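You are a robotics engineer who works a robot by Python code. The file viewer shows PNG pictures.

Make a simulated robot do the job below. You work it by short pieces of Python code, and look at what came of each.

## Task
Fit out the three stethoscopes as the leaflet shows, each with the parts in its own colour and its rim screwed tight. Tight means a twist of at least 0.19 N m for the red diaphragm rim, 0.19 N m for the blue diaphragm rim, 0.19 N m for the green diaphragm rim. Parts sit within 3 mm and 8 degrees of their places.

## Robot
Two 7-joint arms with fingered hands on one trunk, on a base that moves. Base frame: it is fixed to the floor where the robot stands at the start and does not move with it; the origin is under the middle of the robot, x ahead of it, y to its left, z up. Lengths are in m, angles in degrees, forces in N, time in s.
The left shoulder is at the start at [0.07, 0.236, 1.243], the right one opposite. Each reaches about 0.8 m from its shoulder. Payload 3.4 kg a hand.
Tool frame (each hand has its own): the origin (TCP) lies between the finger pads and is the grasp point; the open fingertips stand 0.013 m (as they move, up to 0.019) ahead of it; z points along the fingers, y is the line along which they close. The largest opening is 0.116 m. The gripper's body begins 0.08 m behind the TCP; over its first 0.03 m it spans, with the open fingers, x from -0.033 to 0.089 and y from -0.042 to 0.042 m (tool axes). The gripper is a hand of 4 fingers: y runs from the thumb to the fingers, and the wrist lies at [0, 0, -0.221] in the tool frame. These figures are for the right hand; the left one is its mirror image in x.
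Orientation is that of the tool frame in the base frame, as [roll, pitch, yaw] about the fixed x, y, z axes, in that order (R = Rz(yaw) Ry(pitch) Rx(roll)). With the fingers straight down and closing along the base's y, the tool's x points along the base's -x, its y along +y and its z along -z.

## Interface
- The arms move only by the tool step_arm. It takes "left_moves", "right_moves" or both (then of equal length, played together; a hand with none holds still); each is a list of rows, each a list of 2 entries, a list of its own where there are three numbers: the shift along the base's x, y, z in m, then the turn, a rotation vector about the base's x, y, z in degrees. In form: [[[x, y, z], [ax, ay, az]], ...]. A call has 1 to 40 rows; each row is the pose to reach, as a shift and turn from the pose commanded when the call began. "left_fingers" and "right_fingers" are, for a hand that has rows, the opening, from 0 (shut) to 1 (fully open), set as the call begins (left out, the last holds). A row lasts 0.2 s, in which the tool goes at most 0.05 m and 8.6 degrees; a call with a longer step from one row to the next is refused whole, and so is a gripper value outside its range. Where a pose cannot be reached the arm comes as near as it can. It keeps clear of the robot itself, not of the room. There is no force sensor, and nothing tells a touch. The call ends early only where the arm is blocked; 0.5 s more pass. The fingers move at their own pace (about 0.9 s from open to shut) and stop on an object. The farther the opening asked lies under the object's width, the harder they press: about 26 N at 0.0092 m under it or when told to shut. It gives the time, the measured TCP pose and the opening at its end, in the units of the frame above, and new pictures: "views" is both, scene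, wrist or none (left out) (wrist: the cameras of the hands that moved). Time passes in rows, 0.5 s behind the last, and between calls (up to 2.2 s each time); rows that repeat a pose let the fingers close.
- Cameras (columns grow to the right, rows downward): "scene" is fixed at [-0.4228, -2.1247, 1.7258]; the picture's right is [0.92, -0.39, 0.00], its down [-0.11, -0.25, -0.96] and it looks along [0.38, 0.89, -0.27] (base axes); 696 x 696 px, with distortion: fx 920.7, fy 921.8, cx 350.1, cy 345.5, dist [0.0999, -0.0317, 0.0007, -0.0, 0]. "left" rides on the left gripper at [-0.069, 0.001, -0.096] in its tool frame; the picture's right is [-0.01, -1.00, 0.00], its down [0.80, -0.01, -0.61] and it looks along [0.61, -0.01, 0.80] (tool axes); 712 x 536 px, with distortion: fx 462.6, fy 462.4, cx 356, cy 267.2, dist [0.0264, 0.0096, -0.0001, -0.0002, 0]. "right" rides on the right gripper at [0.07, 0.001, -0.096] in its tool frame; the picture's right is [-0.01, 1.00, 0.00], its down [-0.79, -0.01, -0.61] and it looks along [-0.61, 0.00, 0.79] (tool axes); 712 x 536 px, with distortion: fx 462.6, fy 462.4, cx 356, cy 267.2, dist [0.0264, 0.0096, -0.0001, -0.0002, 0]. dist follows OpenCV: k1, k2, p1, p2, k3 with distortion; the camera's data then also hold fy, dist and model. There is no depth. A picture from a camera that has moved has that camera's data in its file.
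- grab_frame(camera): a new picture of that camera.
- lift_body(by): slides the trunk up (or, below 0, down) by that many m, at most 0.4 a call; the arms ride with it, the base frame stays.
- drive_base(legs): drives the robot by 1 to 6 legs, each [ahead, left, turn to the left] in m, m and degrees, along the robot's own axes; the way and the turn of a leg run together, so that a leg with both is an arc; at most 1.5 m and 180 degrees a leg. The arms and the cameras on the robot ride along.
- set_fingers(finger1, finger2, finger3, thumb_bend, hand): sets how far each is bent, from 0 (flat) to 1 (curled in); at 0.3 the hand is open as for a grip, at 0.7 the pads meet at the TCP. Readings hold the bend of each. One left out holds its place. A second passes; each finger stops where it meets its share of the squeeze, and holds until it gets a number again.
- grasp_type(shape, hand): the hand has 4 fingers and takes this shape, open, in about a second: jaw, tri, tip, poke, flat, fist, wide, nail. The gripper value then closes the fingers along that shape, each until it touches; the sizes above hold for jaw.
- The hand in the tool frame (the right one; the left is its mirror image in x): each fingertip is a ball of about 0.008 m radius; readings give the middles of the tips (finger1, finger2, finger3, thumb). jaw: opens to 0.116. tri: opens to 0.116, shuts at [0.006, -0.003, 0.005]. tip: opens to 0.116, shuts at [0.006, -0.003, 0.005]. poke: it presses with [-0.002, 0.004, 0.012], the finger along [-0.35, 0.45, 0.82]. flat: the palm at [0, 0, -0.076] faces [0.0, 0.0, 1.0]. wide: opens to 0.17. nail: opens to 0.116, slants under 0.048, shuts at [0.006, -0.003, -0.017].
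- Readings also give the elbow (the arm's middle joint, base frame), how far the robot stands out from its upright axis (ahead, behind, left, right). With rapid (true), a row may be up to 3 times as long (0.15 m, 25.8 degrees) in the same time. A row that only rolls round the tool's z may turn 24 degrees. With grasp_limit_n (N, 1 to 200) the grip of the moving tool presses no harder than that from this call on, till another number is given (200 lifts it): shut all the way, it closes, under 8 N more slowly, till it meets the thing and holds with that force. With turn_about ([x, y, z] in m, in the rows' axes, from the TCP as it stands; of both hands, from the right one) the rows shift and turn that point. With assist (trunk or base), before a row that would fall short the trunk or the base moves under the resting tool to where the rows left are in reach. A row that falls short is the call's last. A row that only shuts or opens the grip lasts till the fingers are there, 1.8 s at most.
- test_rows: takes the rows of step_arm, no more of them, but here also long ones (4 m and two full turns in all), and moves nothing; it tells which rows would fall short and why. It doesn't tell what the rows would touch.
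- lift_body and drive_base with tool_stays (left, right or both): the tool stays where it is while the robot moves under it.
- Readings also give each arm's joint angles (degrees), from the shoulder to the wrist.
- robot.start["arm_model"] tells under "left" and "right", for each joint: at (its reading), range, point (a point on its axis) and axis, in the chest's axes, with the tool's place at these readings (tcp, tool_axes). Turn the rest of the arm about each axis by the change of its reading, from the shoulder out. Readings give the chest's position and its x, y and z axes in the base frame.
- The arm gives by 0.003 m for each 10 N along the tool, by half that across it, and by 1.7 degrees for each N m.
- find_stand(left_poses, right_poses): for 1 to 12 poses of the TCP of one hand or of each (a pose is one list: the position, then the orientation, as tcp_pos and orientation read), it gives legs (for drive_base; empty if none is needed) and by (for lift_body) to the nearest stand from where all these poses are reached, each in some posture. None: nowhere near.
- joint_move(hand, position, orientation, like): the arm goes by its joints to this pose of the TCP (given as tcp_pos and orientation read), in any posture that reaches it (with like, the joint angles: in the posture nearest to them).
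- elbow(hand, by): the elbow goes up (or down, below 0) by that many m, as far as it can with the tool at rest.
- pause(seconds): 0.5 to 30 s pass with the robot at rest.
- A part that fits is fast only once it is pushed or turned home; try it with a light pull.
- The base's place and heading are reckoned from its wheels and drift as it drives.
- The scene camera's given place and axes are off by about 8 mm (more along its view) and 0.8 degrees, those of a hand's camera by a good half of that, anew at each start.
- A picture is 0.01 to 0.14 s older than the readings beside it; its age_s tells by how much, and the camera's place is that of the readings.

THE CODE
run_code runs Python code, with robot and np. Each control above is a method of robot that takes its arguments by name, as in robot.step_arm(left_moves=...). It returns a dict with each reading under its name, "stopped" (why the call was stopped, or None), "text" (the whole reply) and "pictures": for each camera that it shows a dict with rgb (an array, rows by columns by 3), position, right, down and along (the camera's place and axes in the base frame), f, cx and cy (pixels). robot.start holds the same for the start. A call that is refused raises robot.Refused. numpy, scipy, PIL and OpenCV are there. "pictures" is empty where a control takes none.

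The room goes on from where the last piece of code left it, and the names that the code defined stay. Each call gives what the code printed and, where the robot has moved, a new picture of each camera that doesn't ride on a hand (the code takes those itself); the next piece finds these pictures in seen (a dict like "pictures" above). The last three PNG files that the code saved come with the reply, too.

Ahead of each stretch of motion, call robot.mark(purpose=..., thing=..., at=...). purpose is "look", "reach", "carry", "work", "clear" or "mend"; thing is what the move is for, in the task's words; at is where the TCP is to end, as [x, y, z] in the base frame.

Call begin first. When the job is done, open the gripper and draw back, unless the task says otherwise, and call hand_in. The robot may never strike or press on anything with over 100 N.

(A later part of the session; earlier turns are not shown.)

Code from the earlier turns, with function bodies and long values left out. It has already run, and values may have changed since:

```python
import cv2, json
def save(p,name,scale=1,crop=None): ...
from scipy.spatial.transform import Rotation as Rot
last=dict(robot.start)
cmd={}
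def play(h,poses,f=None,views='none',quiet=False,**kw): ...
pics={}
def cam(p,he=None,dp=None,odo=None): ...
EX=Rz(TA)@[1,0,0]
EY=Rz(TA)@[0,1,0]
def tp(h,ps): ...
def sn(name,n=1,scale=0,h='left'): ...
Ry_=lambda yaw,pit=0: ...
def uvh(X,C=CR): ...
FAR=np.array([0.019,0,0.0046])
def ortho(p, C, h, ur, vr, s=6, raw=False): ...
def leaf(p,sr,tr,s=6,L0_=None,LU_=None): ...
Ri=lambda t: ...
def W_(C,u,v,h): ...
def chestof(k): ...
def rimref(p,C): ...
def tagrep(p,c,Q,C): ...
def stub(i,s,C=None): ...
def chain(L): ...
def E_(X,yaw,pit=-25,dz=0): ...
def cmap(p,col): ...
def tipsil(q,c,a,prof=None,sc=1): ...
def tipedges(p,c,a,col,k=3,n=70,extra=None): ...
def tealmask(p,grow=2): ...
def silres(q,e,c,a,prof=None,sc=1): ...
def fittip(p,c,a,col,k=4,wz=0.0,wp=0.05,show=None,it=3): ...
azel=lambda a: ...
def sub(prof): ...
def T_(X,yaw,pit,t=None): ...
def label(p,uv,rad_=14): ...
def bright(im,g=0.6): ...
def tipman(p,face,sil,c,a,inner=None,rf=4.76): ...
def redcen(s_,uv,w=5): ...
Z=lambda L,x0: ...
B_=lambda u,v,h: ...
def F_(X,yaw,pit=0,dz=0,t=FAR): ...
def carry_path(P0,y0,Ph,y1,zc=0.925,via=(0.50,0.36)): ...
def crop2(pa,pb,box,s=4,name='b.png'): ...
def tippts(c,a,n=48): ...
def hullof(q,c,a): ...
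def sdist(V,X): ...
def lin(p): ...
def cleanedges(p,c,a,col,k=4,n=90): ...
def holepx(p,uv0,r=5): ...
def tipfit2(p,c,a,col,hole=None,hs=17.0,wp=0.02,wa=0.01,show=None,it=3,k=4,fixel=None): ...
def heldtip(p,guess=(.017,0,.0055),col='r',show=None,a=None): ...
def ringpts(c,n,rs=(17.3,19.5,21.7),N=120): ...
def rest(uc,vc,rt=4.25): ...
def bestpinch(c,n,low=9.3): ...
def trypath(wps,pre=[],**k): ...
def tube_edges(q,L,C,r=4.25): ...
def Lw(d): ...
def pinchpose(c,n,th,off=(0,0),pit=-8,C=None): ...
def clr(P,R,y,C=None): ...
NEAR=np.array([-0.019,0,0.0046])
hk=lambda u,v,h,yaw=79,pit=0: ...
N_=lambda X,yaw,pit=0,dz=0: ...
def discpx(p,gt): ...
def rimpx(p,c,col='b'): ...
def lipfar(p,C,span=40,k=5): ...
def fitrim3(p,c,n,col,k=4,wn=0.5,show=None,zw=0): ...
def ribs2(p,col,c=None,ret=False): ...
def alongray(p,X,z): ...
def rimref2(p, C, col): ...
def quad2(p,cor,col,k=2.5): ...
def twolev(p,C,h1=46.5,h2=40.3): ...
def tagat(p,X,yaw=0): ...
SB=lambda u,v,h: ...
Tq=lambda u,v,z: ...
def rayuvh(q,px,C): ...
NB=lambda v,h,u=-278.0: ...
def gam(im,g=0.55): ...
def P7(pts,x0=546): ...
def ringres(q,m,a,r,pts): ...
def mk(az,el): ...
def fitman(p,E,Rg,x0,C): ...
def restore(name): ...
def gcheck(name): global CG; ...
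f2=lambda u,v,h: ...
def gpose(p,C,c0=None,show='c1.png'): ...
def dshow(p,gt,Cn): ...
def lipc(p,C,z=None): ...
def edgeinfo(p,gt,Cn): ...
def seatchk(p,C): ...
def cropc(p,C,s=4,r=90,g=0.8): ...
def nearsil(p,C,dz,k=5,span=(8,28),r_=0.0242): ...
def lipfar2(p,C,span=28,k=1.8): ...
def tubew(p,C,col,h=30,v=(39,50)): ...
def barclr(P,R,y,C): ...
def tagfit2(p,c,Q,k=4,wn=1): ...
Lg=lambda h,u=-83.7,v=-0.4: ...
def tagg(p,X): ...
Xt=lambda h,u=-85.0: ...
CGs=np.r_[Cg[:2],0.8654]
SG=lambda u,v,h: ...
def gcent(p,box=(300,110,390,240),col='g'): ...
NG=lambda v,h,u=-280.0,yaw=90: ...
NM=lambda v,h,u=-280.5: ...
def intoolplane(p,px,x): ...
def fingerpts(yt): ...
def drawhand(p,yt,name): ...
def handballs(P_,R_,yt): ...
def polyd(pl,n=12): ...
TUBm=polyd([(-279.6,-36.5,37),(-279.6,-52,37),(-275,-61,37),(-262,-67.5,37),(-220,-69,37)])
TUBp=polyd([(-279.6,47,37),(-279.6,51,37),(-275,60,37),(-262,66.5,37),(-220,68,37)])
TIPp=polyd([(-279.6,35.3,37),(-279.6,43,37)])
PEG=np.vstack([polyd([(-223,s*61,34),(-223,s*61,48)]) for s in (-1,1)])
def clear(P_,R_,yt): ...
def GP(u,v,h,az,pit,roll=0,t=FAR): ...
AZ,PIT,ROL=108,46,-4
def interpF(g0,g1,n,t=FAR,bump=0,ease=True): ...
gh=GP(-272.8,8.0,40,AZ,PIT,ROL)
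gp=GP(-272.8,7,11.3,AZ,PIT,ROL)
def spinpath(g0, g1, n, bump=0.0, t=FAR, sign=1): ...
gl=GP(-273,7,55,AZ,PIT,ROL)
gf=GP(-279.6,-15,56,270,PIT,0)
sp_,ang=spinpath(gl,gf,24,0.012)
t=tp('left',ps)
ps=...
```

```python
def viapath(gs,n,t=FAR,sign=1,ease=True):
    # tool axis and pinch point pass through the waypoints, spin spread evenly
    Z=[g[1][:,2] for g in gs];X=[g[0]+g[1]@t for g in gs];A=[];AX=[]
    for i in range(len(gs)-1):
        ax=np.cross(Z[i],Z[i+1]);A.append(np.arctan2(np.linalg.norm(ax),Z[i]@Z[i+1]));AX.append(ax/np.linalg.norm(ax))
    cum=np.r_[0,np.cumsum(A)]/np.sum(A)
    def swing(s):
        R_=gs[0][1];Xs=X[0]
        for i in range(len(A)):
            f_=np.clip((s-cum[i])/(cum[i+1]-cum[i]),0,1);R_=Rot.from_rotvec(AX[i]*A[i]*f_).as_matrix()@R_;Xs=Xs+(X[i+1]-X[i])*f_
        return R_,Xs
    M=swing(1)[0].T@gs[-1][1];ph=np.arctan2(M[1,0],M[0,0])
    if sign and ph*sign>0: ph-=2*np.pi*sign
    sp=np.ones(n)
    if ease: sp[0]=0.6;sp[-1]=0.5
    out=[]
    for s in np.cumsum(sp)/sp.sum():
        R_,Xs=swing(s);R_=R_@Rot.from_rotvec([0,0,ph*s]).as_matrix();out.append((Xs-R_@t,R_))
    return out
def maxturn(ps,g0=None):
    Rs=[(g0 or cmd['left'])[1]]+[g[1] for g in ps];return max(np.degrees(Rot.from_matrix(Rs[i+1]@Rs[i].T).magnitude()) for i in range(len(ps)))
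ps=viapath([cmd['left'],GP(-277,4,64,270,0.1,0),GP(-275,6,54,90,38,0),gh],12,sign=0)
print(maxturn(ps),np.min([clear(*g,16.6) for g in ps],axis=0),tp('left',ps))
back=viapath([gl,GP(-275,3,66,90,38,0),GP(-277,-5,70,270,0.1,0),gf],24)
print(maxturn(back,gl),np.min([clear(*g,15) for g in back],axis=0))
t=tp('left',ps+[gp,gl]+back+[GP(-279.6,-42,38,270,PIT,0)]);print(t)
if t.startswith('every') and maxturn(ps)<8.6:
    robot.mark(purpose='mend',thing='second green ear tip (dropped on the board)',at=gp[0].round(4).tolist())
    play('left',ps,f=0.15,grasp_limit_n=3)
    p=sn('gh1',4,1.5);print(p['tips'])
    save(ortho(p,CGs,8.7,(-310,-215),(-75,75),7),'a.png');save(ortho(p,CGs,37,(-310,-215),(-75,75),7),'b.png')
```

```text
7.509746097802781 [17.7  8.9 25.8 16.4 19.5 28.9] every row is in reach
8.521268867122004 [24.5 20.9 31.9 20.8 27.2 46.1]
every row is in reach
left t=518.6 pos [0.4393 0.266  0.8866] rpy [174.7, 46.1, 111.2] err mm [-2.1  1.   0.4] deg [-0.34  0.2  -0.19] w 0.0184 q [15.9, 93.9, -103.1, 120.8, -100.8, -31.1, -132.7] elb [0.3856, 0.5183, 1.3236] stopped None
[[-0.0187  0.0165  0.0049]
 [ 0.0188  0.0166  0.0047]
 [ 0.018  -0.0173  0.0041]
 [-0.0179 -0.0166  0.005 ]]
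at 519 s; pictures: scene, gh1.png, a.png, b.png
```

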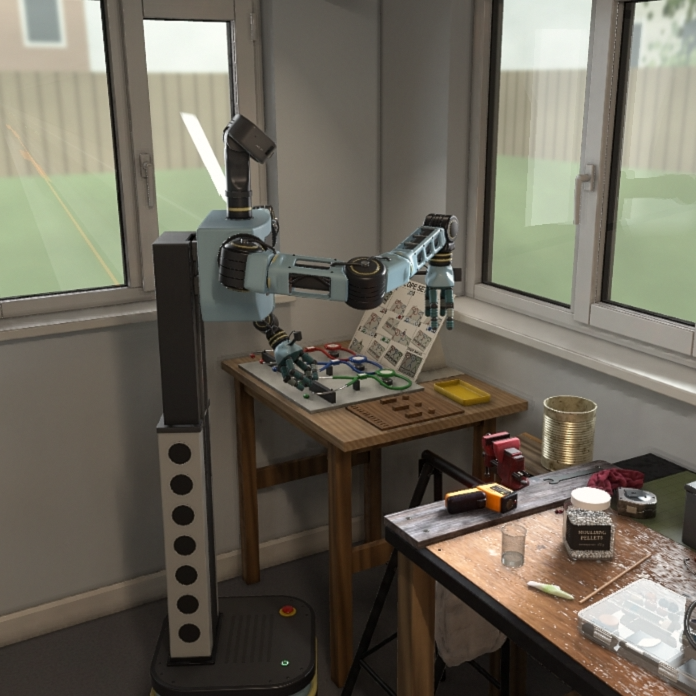

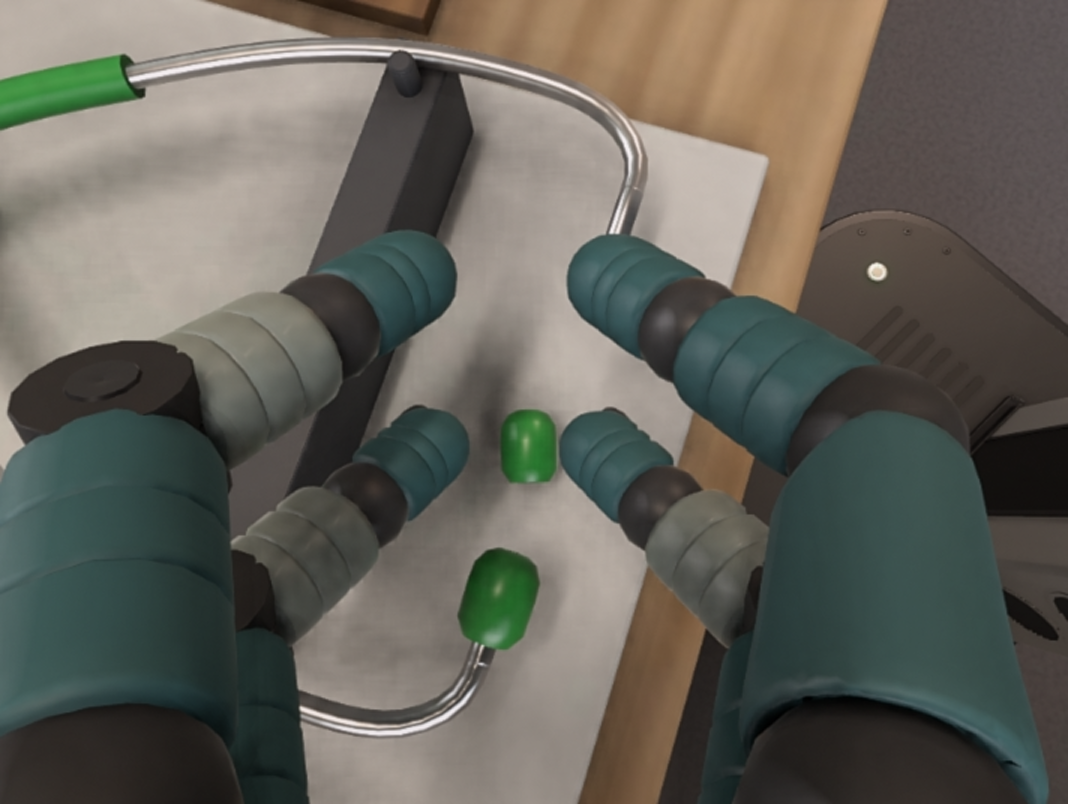

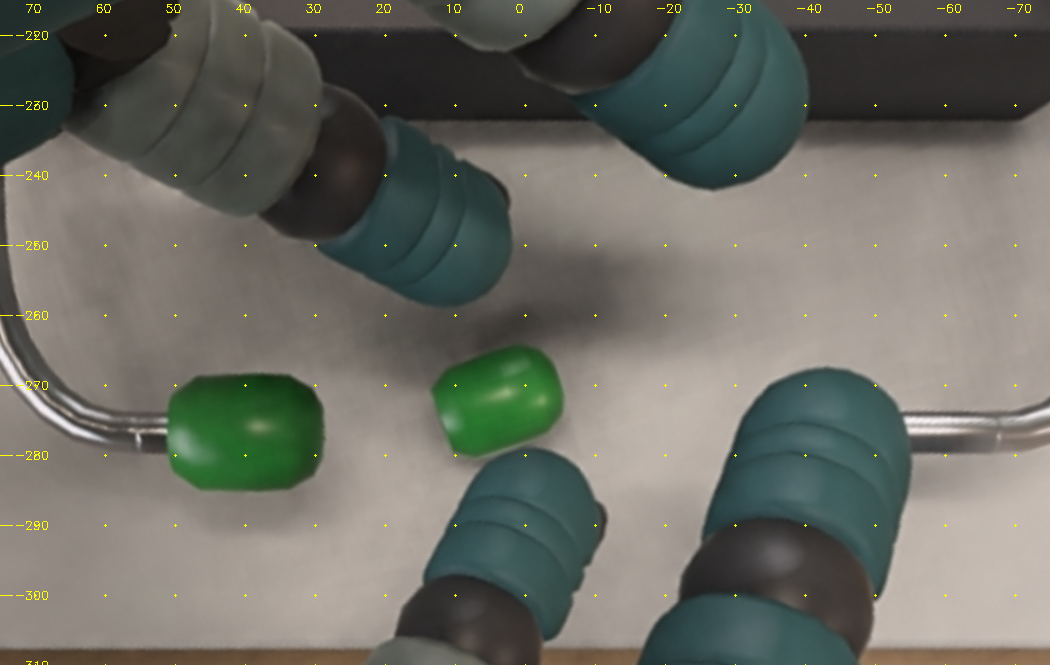

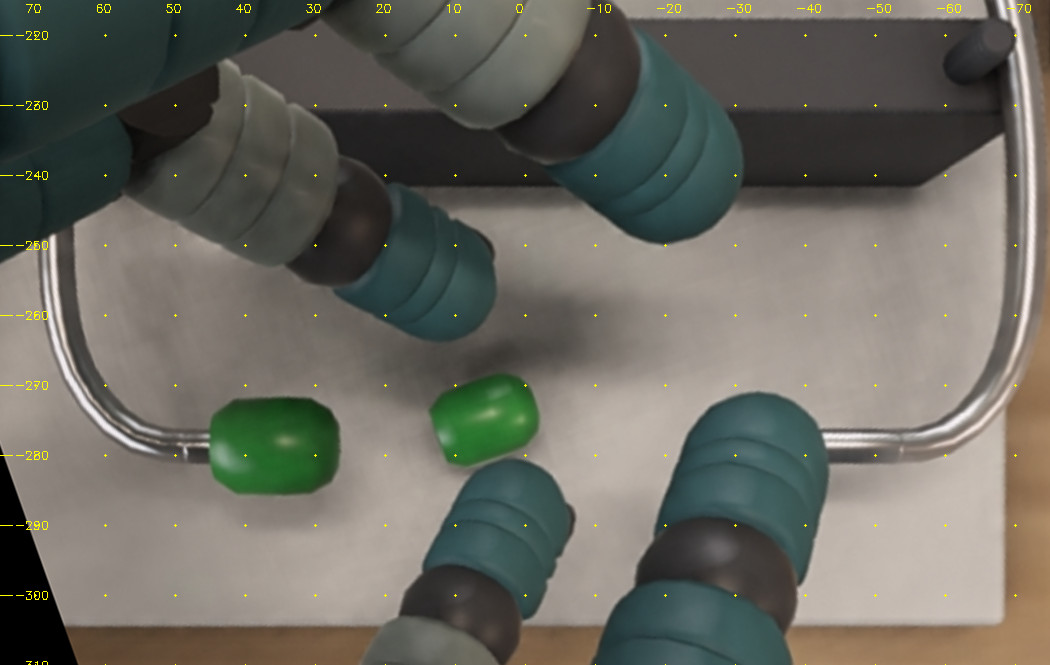

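```python
p=pics['gh1'];q=cam(p);print(uvh(q['position'],CGs))
c,a,qq=fittip(p,SG(-272,3.8,8.7),mk(110,0),'g',k=3,wp=0.3,show='a.png');print(uvh(c,CGs),azel(a),qq)
c2,a2,qq=fittip(p,SG(-278.6,36,37),mk(90,0),'g',k=3,wp=0.3);print('fitted',uvh(c2,CGs),azel(a2),qq)
for hh in (7,8,9,10): print(uvh(alongray(p,c,CGs[2]+(hh-36)*1e-3),CGs))
A_=uvh(q['position'],CGs)
for hb in (33,34.6):
    ut=A_[0]+(-230.8-A_[0])*(A_[2]-hb)/(A_[2]-37);print('bar top h',hb,'u',ut,'board h',A_[2]-(A_[2]-37)*(ut-A_[0])/(-241.5-A_[0]))
# board edge seen in two views
for k,ue,h0 in (('gg5',-301.0,37),('gh1',-304.3,37)):
    A2=uvh(cam(pics[k])['position'],CGs);print(k,[round(A2[0]+(ue-A2[0])*(A2[2]-hb)/(A2[2]-h0),1) for hb in (0,2,4)])
for O in (TUBm,TUBp,TIPp,PEG): O[:,0]+=0.9;O[:,1]-=3.2
for pit in (44,46,48):
  for rol in (-2,-4):
    g=GP(-272.3,4.5,10.2+abs(rol)*0.28,110,pit,rol);print(pit,rol,clear(*g,16.8))
```

```text
[-288.3   15.3  177.3]
[-271.7    3.4    5.9] [110.3   6. ] [ 0.23 70.  ]
fitted [-278.7   35.5   36.5] [90.9 -4.9] [ 0.28 70.  ]
[-271.8    3.5    7. ]
[-271.9    3.5    8. ]
[-272.     3.6    9. ]
[-272.1    3.7   10. ]
bar top h 33 u -229.16065573770493 board h 0.008333333333382598
bar top h 34.6 u -229.81639344262294 board h 1.9741452991452775
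gg5 [np.float64(-309.6), np.float64(-309.2), np.float64(-308.7)]
gh1 [np.float64(-308.5), np.float64(-308.3), np.float64(-308.1)]
44 -2 [ 1.8  2.   4.4 16.9 10.   0.3]
44 -4 [ 3.7  1.8  6.1 15.9 11.   0.2]
46 -2 [ 1.6  2.9  2.7 16.8  9.7  0.3]
46 -4 [ 3.4  2.7  4.4 15.9 10.7  0.2]
48 -2 [ 1.5  3.9  0.9 16.8  9.5  0.3]
48 -4 [ 3.2  3.7  2.6 15.8 10.5  0.2]
at 519 s; pictures: a.png
```

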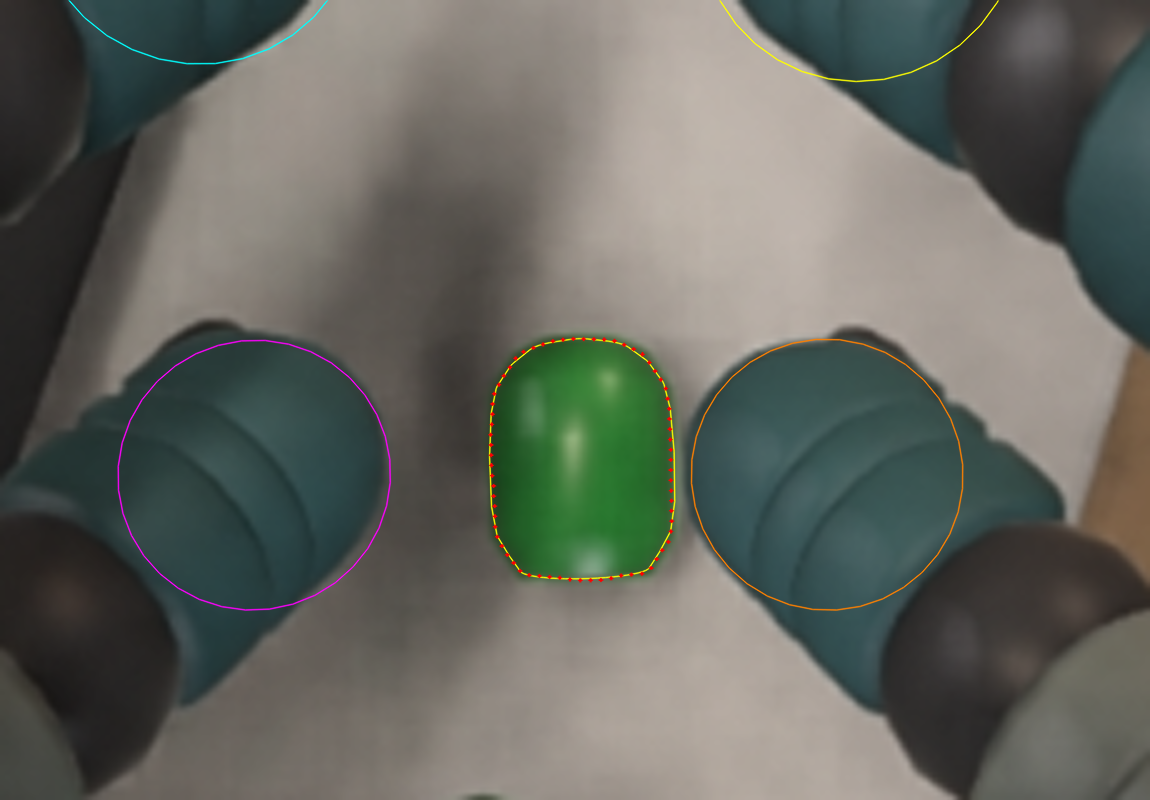

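```python
TUBm=polyd([(-278.6,-39.9,37),(-278.6,-55,37),(-277,-60,37),(-272,-66,37),(-262,-70,37),(-245,-72,37),(-220,-72,37)])
TUBp=polyd([(-278.6,46,37),(-278.5,50,37),(-277.5,54,37),(-273,60,37),(-265,64.7,37),(-255,66.7,37),(-245,67.2,37),(-220,67,37)])
AZ,PIT,ROL=110,45,-3
gp=GP(-272.1,4.0,9.5,AZ,PIT,ROL)
ps=[GP(-272.7,6.3,33,109,45.5,-3.6),GP(-272.3,4.8,23,AZ,PIT,-3.2),GP(-272.1,4.0,15,AZ,PIT,ROL),GP(-272.1,4.0,11,AZ,PIT,ROL)]
for g in ps+[gp]: print(clear(*g,16.8))
t=tp('left',ps+[gp]);print(t)
if t.startswith('every'):
    play('left',ps)
    p=sn('gh2',4,1.5);print(p['tips'])
    c,a,qq=fittip(p,SG(-272,3.5,7),mk(110,0),'g',k=5,wp=0.3);c,a,qq=fittip(p,c,a,'g',k=2,wp=0.3,show='a.png');print(uvh(c,CGs),azel(a),qq,uvh(alongray(p,c,CGs[2]-0.029),CGs))
    save(ortho(p,CGs,37,(-310,-215),(-75,75),7),'b.png')
```

```text
[14.  16.3 20.9 13.5 14.9 22. ]
[ 8.8  7.3 14.7 14.2 11.1 12.2]
[ 4.5  2.6  9.8 15.7 10.4  4.2]
[ 2.4  2.   7.2 16.6 10.4  0.2]
[ 1.7  2.1  6.2 17.  10.4 -1.3]
every row is in reach
left t=520.0 pos [0.4396 0.2612 0.8582] rpy [176.3, 45.1, 114.4] err mm [-3.7  0.1  1.1] deg [-0.32  0.27 -0.19] w 0.0184 q [15.5, 87.8, -103.0, 115.9, -96.0, -31.5, -134.2] elb [0.3875, 0.5123, 1.2956] stopped None
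[[-0.0187  0.0165  0.0049]
 [ 0.0188  0.0166  0.0047]
 [ 0.0197 -0.0153  0.0042]
 [-0.0179 -0.0166  0.005 ]]
[-270.9    5.     6.2] [110.7   9.8] [ 0.16 70.  ] [-271.    5.    7.]
at 520 s; pictures: scene, gh2.png, a.png, b.png
```

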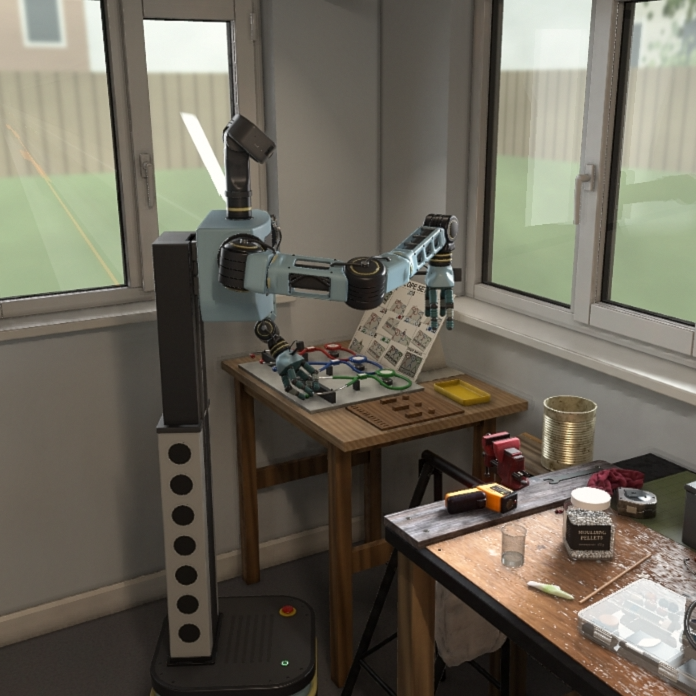

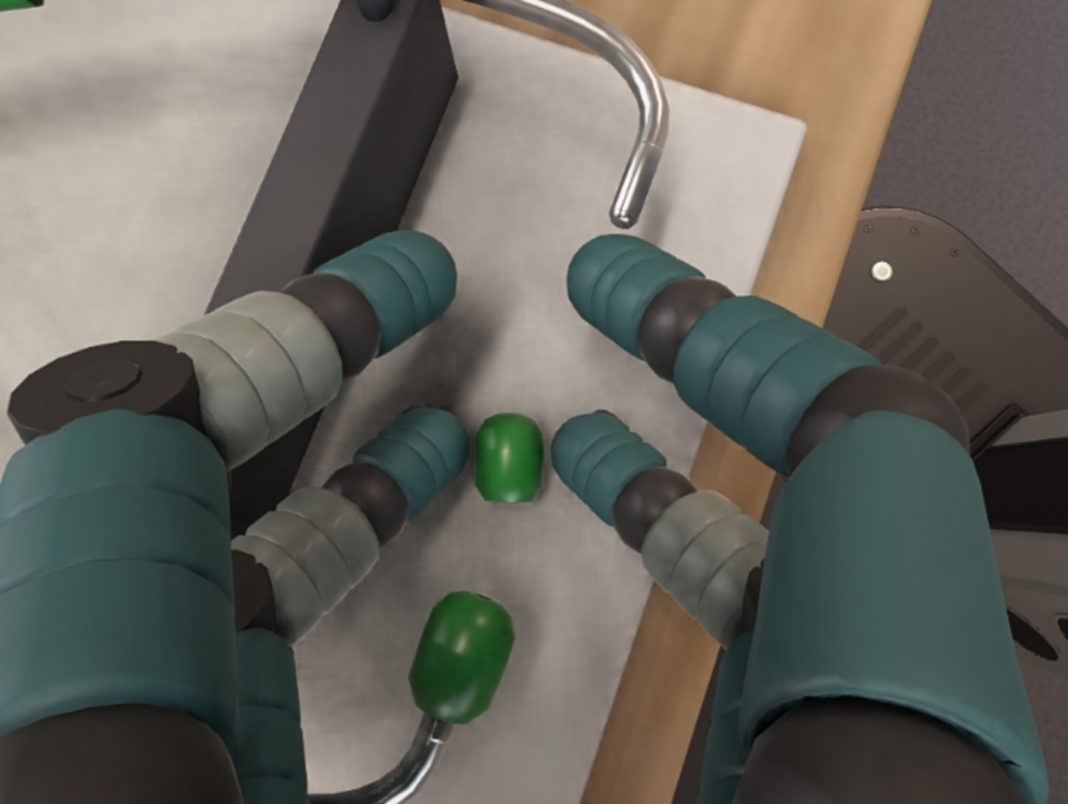

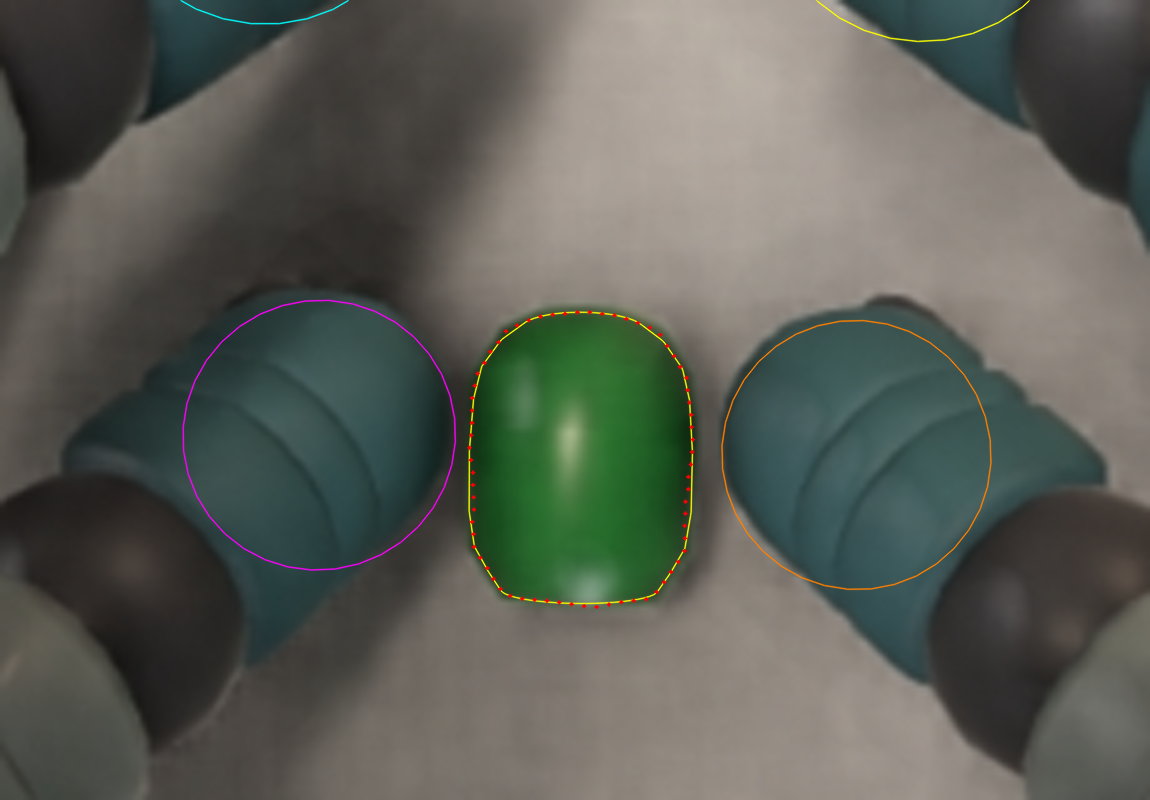

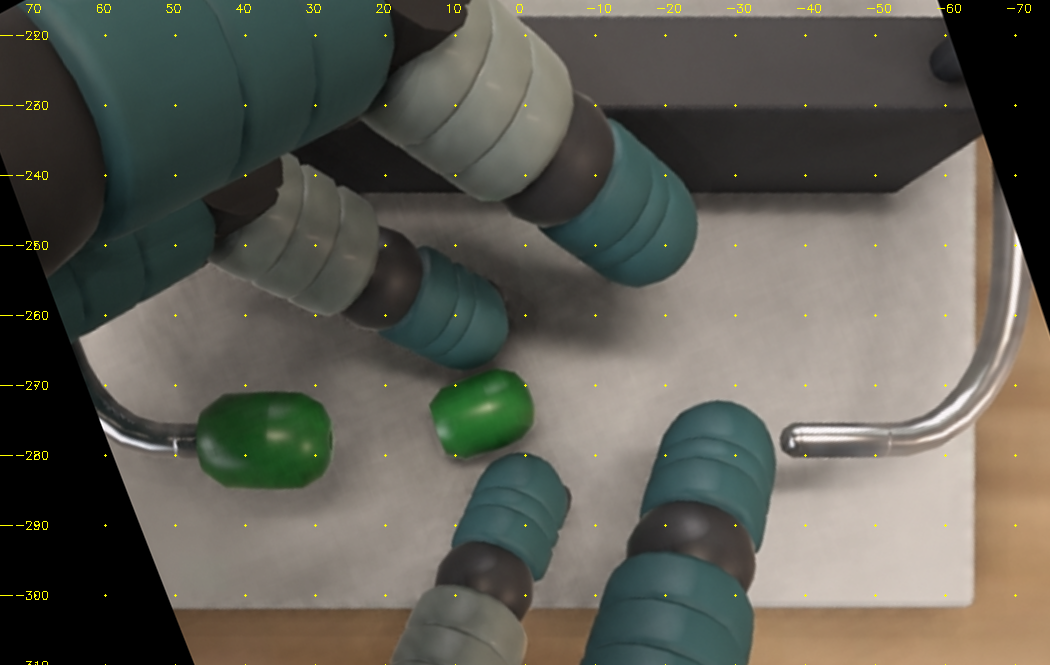

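```python
g=cmd['left']
play('left',[g,g],f=0.085,grasp_limit_n=4)
p=sn('gh3',2,0);print(p['tips'])
BX=(300,260,380,350)
robot.mark(purpose='carry',thing='second green ear tip',at=GP(-279,-30,39,270,PIT,0)[0].round(4).tolist())
play('left',[GP(-272.1,4.1,12.8,AZ,PIT,ROL),GP(-272.1,4.4,17,AZ,PIT,ROL),GP(-272.2,4.8,25,AZ,PIT,ROL)])
p=sn('gh4',2,0);print(p['tips'])
print([gcent(pics[k],BX) for k in ('gh2','gh3','gh4')])
save(np.hstack([gam(cv2.resize(pics[k]['rgb'][250:360,280:400],None,fx=4,fy=4,interpolation=cv2.INTER_CUBIC),0.7) for k in ['gh2','gh3','gh4']]),'a.png')
```

```text
left t=520.9 pos [0.4386 0.2613 0.8583] rpy [176.4, 45.1, 114.7] err mm [-4.7  0.2  1.2] deg [-0.35  0.34  0.04] w 0.012 q [15.6, 87.9, -103.0, 116.0, -96.0, -31.3, -134.2] elb [0.3888, 0.5104, 1.2969] stopped None
[[-0.0191  0.0088  0.0018]
 [ 0.0188  0.0115  0.0035]
 [ 0.0191 -0.0142  0.0039]
 [-0.018  -0.0112  0.0025]]
left t=522.0 pos [0.4423 0.2629 0.8711] rpy [176.1, 45.0, 114.2] err mm [-0.8  1.   0. ] deg [-0.17  0.19 -0.24] w 0.0096 q [15.6, 90.6, -102.6, 118.8, -95.7, -30.8, -135.1] elb [0.389, 0.5162, 1.3069] stopped None
[[-0.0193  0.0129  0.0043]
 [ 0.0189  0.0138  0.0053]
 [ 0.0185 -0.013   0.0048]
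 [-0.0181 -0.0132  0.004 ]]
[array([ 338.6,  305.3,  276. ,  334. , 2284. ]), array([ 346.7,  305.7,  276. ,  334. , 2134. ]), array([ 341.1,  302. ,  273. ,  330. , 2210. ])]
at 522 s; pictures: scene, a.png
```

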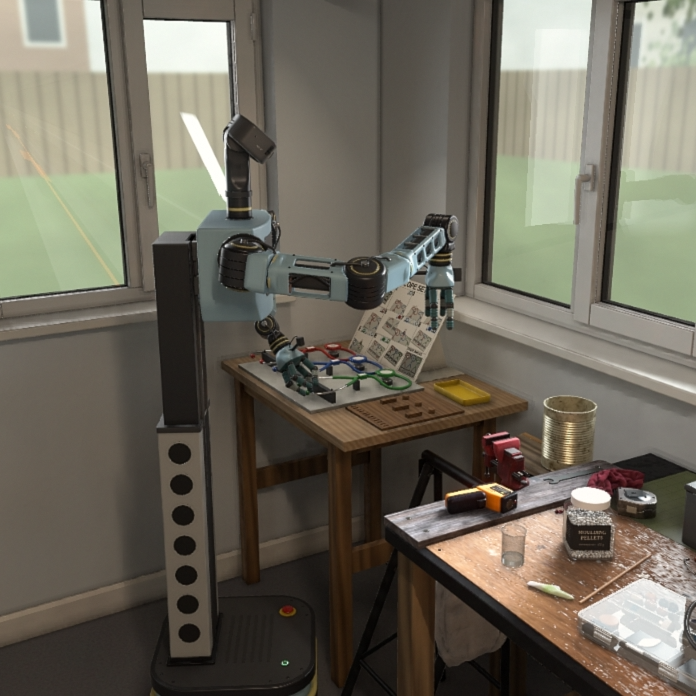

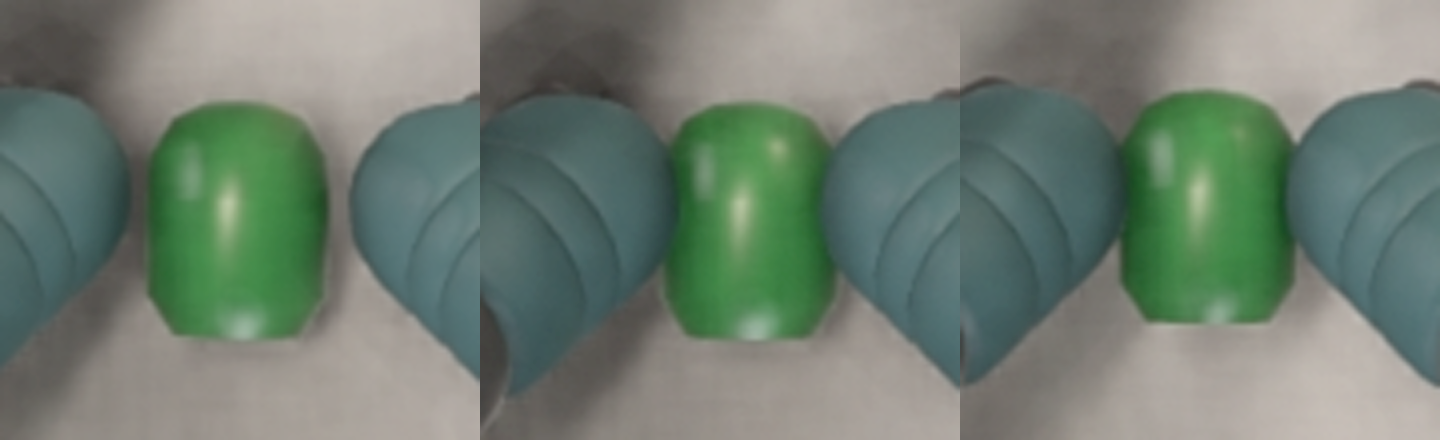

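```python
for k in ['p3','p4','p5','p6','b2k','b2m','b2n','b2o','gf6','gf7','gf8','gf9','gg3','gg4','gg5','gg7','gh3','gh4']:
    T=pics[k]['tips']*1e3;print(k,'NEAR sep %.1f z %.1f   FAR sep %.1f z %.1f'%(T[0,1]-T[3,1],(T[0,2]+T[3,2])/2,T[1,1]-T[2,1],(T[1,2]+T[2,2])/2))
p=sn('gh5',4,0);print(p['tips'],gcent(p,BX))
P_,R_=p['cmd']
for k in ('gh2','gh3','gh4','gh5'):
    pp=pics[k];P_,R_=pp['cmd'];c,a,qq=fittip(pp,P_+R_@FAR-[0,0,0.004],mk(110,0),'g',k=4,wp=0.6);print(k,uvh(c,CGs)-uvh(P_+R_@FAR,CGs),azel(a),qq)
save(np.hstack([gam(cv2.resize(pics[k]['rgb'][260:350,290:395],None,fx=5,fy=5,interpolation=cv2.INTER_CUBIC),0.7) for k in ['p4','p8','gh5']]),'a.png')
```

```text
p3 NEAR sep 26.8 z 4.2   FAR sep 26.7 z 3.8
p4 NEAR sep 24.2 z 3.1   FAR sep 25.7 z 3.9
p5 NEAR sep 24.2 z 3.1   FAR sep 25.7 z 3.9
p6 NEAR sep 24.2 z 3.1   FAR sep 25.7 z 3.9
b2k NEAR sep 30.1 z 3.5   FAR sep 26.3 z 4.1
b2m NEAR sep 25.8 z 4.0   FAR sep 24.0 z 4.5
b2n NEAR sep 26.9 z 3.9   FAR sep 23.5 z 4.0
b2o NEAR sep 26.0 z 4.4   FAR sep 23.5 z 4.0
gf6 NEAR sep 26.4 z 4.2   FAR sep 22.6 z 3.3
gf7 NEAR sep 25.1 z 4.3   FAR sep 19.8 z 3.1
gf8 NEAR sep 25.1 z 4.3   FAR sep 18.4 z 3.0
gf9 NEAR sep 25.1 z 4.3   FAR sep 18.4 z 3.0
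gg3 NEAR sep 25.4 z 4.7   FAR sep 20.4 z 2.7
gg4 NEAR sep 25.4 z 4.7   FAR sep 17.1 z 2.8
gg5 NEAR sep 27.5 z 4.8   FAR sep 23.0 z 3.8
gg7 NEAR sep 23.7 z 4.1   FAR sep 24.2 z 4.2
gh3 NEAR sep 20.0 z 2.1   FAR sep 25.7 z 3.7
gh4 NEAR sep 26.1 z 4.2   FAR sep 26.8 z 5.0
[[-0.0193  0.0129  0.0043]
 [ 0.0189  0.0138  0.0053]
 [ 0.0185 -0.013   0.0048]
 [-0.0181 -0.0132  0.004 ]] [ 341.  302.  273.  330. 2209.]
gh2 [ 1.2  1.  -4.7] [110.5   8.5] [ 0.17 70.  ]
gh3 [-1.2  0.2 -4.4] [111.6   9. ] [ 0.15 43.  ]
gh4 [ 0.9 -0.3 -5.4] [110.6   6.4] [ 0.15 48.  ]
gh5 [ 0.9 -0.3 -5.3] [110.6   6.2] [ 0.16 48.  ]
at 522 s; pictures: a.png
```

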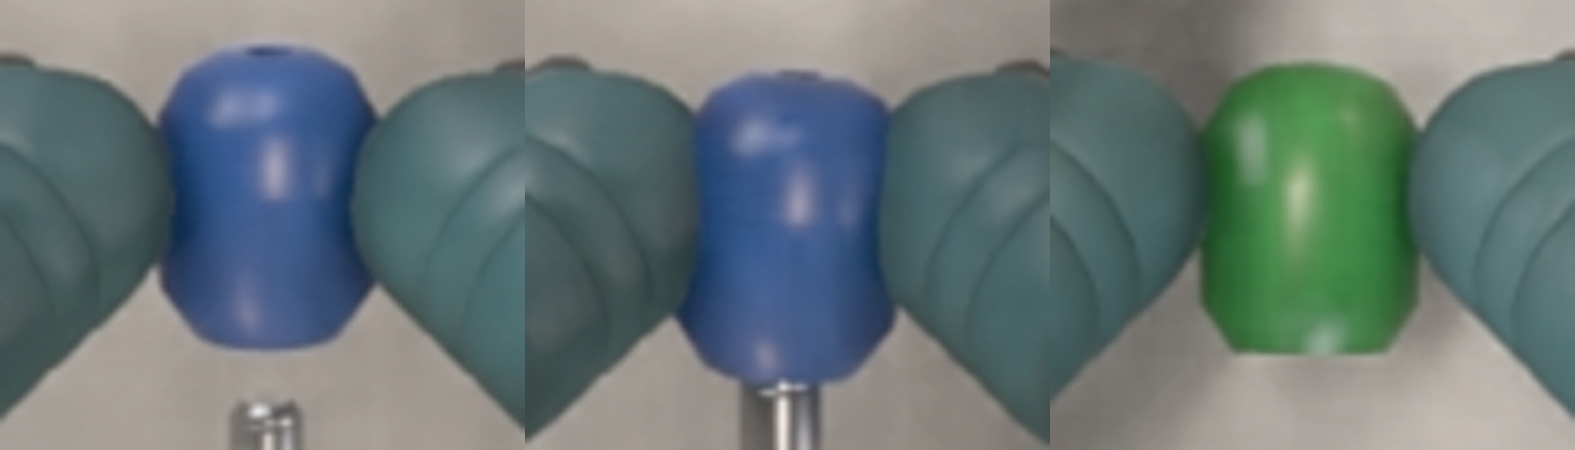

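```python
gl=GP(-272.8,5.5,46,AZ,PIT,ROL)
gf=GP(-279.3,-16,55,270,PIT,0)
back=viapath([gl,GP(-275,3,64,90,38,0),GP(-277,-5,68,270,0.1,0),gf],24,ease=False)
ps=[GP(-272.4,5.2,34,AZ,PIT,ROL),gl]+back+[GP(-279.3,-19,50,270,PIT,0),GP(-279.3,-20,47.5,270,PIT,0)]
t=tp('left',ps);print(t,maxturn(ps),np.min([clear(*g,14) for g in ps],axis=0))
if t.startswith('every') and maxturn(ps)<8.6:
    play('left',ps)
    p=sn('gh6',3,1.5);print(p['tips'],gcent(p,BX))
    save(ortho(p,CGs,37,(-300,-255),(-75,65),8),'b.png')
    save(np.hstack([gam(cv2.resize(pics[k]['rgb'][260:390,290:395],None,fx=5,fy=5,interpolation=cv2.INTER_CUBIC),0.7) for k in ['gh5','gh6']]),'a.png')
```

```text
every row is in reach 8.099234226435962 [16.3 15.6 22.2 12.4 16.9 23.4]
left t=528.2 pos [0.432  0.256  0.8927] rpy [-179.8, 45.1, -82.6] err mm [-2.   0.  -0.9] deg [ 0.12 -0.13  0.06] w 0.0099 q [41.3, 46.3, -96.3, 114.8, -127.2, 113.3, 108.5] elb [0.4782, 0.3786, 1.173] stopped None
[[-0.0193  0.0129  0.0043]
 [ 0.0187  0.0128  0.004 ]
 [ 0.0185 -0.013   0.0048]
 [-0.0181 -0.0133  0.0054]] [ 343.   303.2  274.   330.  1955. ]
at 528 s; pictures: scene, gh6.png, b.png, a.png
```

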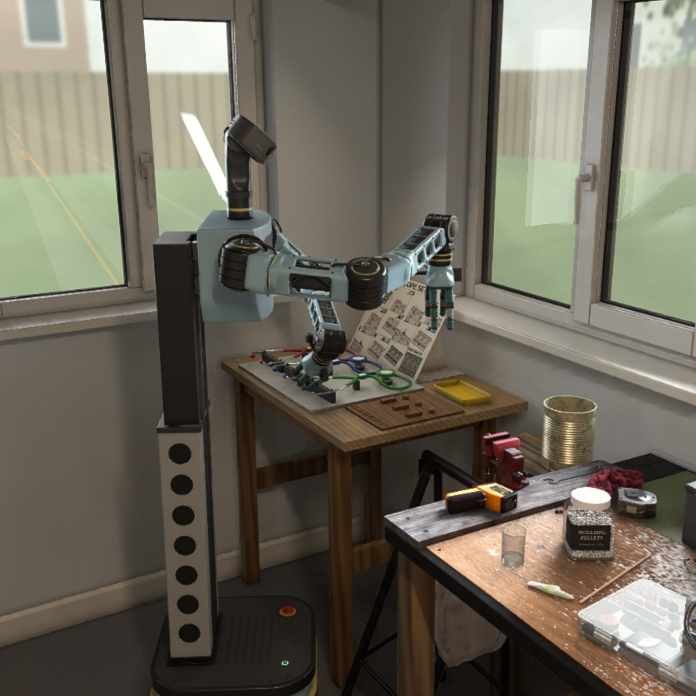

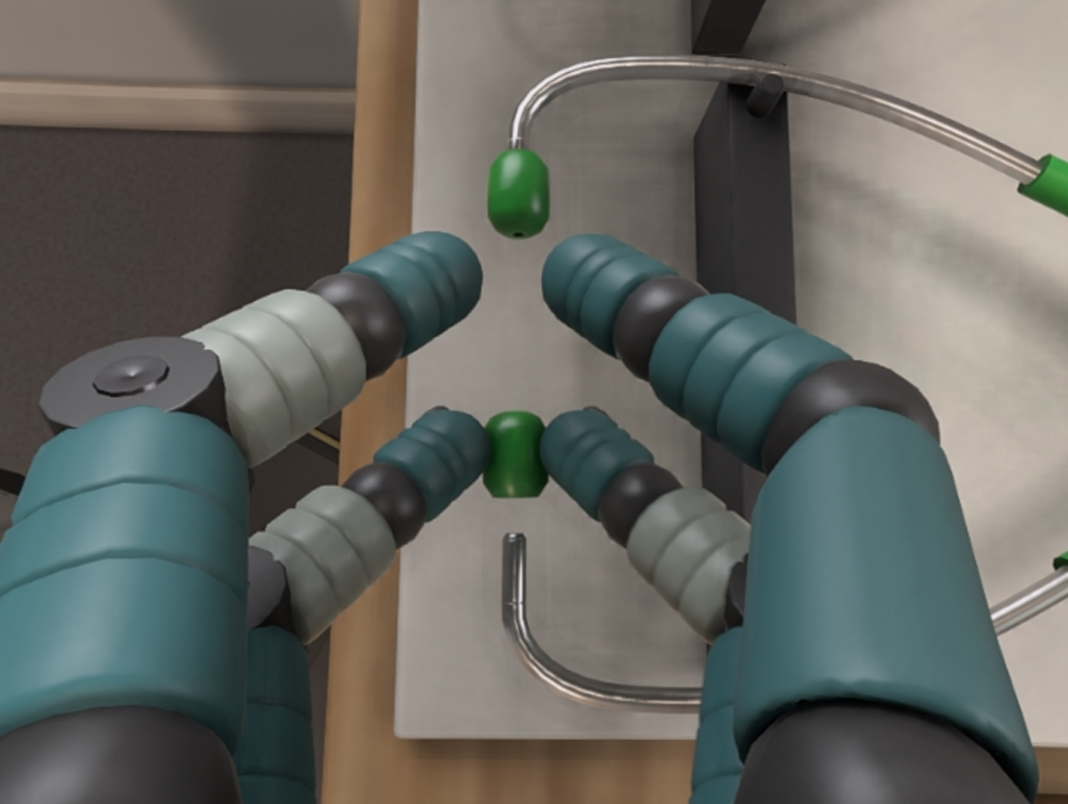

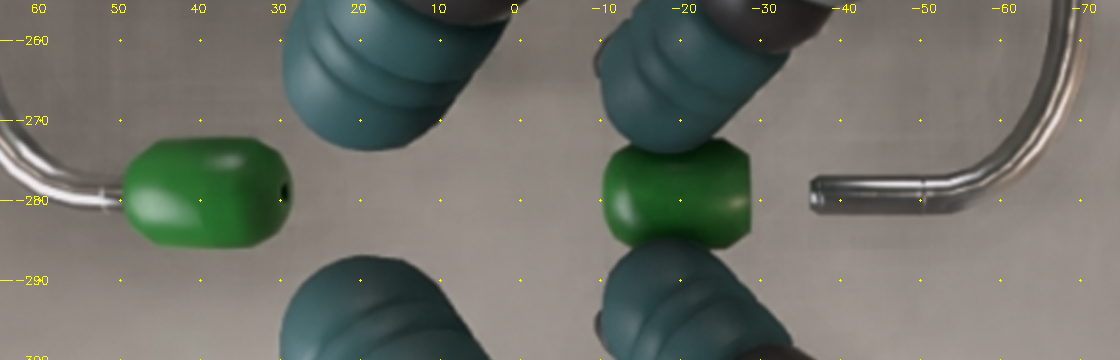

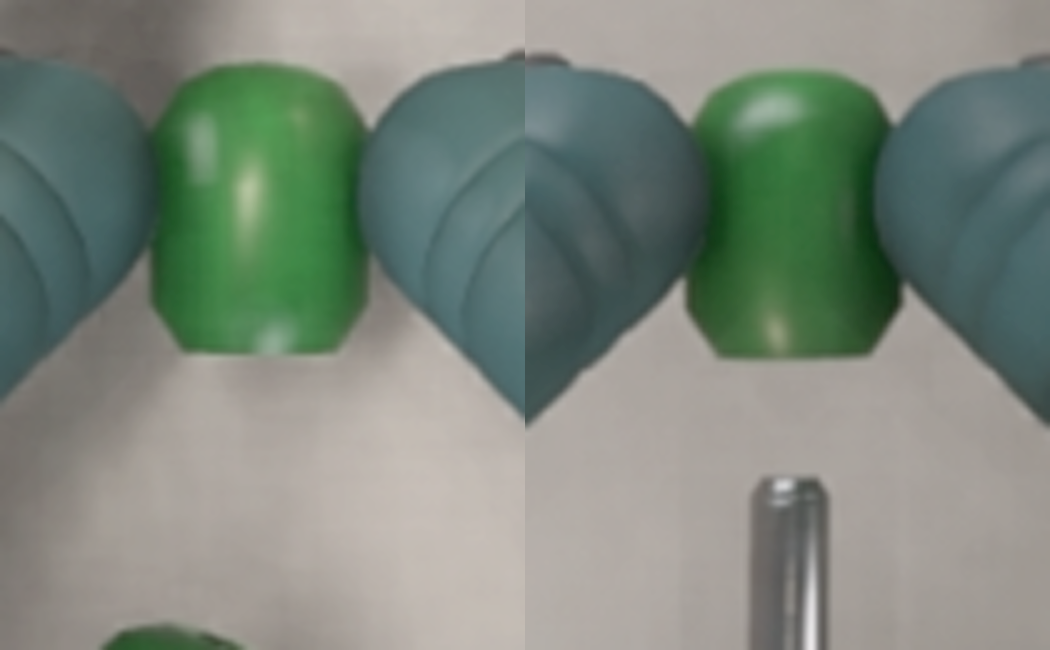

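```python
FM=lambda u,v,h:GP(u,v,h,270,PIT,0)
ps=[FM(-268,-19,52),FM(-243,-17,53.5),FM(-226,-16,52),FM(-223.8,-16,48),FM(-223.8,-16,46)]
t=tp('left',ps+[FM(-223.8,-16,42),FM(-225,-18,48),FM(-279.5,-22,40),FM(-279.5,-44,38)]);print(t)
if t.startswith('every'):
    robot.mark(purpose='mend',thing='second green ear tip (crept low in the pinch; regrip on the bar)',at=FM(-223.8,-16,42.3)[0].round(4).tolist())
    play('left',ps)
    p=sn('gh7',3,1.5);print(p['tips'],gcent(p,BX))
    save(np.vstack([ortho(pics['gh6'],CGs,35.4,(-245,-200),(-75,65),8),ortho(p,CGs,35.4,(-245,-200),(-75,65),8)]),'b.png')
    save(np.hstack([gam(cv2.resize(pics[k]['rgb'][260:390,290:395],None,fx=5,fy=5,interpolation=cv2.INTER_CUBIC),0.7) for k in ['gh6','gh7']]),'a.png')
```

```text
every row is in reach
left t=529.9 pos [0.4848 0.2683 0.8932] rpy [-179.9, 45.1, -82.7] err mm [-3.8  1.4  1.1] deg [ 0.11 -0.06  0.03] w 0.01 q [54.7, 47.4, -105.6, 108.8, -120.8, 106.1, 102.5] elb [0.5079, 0.3696, 1.2101] stopped None
[[-0.0193  0.0129  0.0043]
 [ 0.0187  0.0134  0.0049]
 [ 0.0185 -0.013   0.0048]
 [-0.0181 -0.0133  0.0054]] [ 341.8  301.1  270.   331.  2189. ]
at 530 s; pictures: scene, gh7.png, b.png, a.png
```

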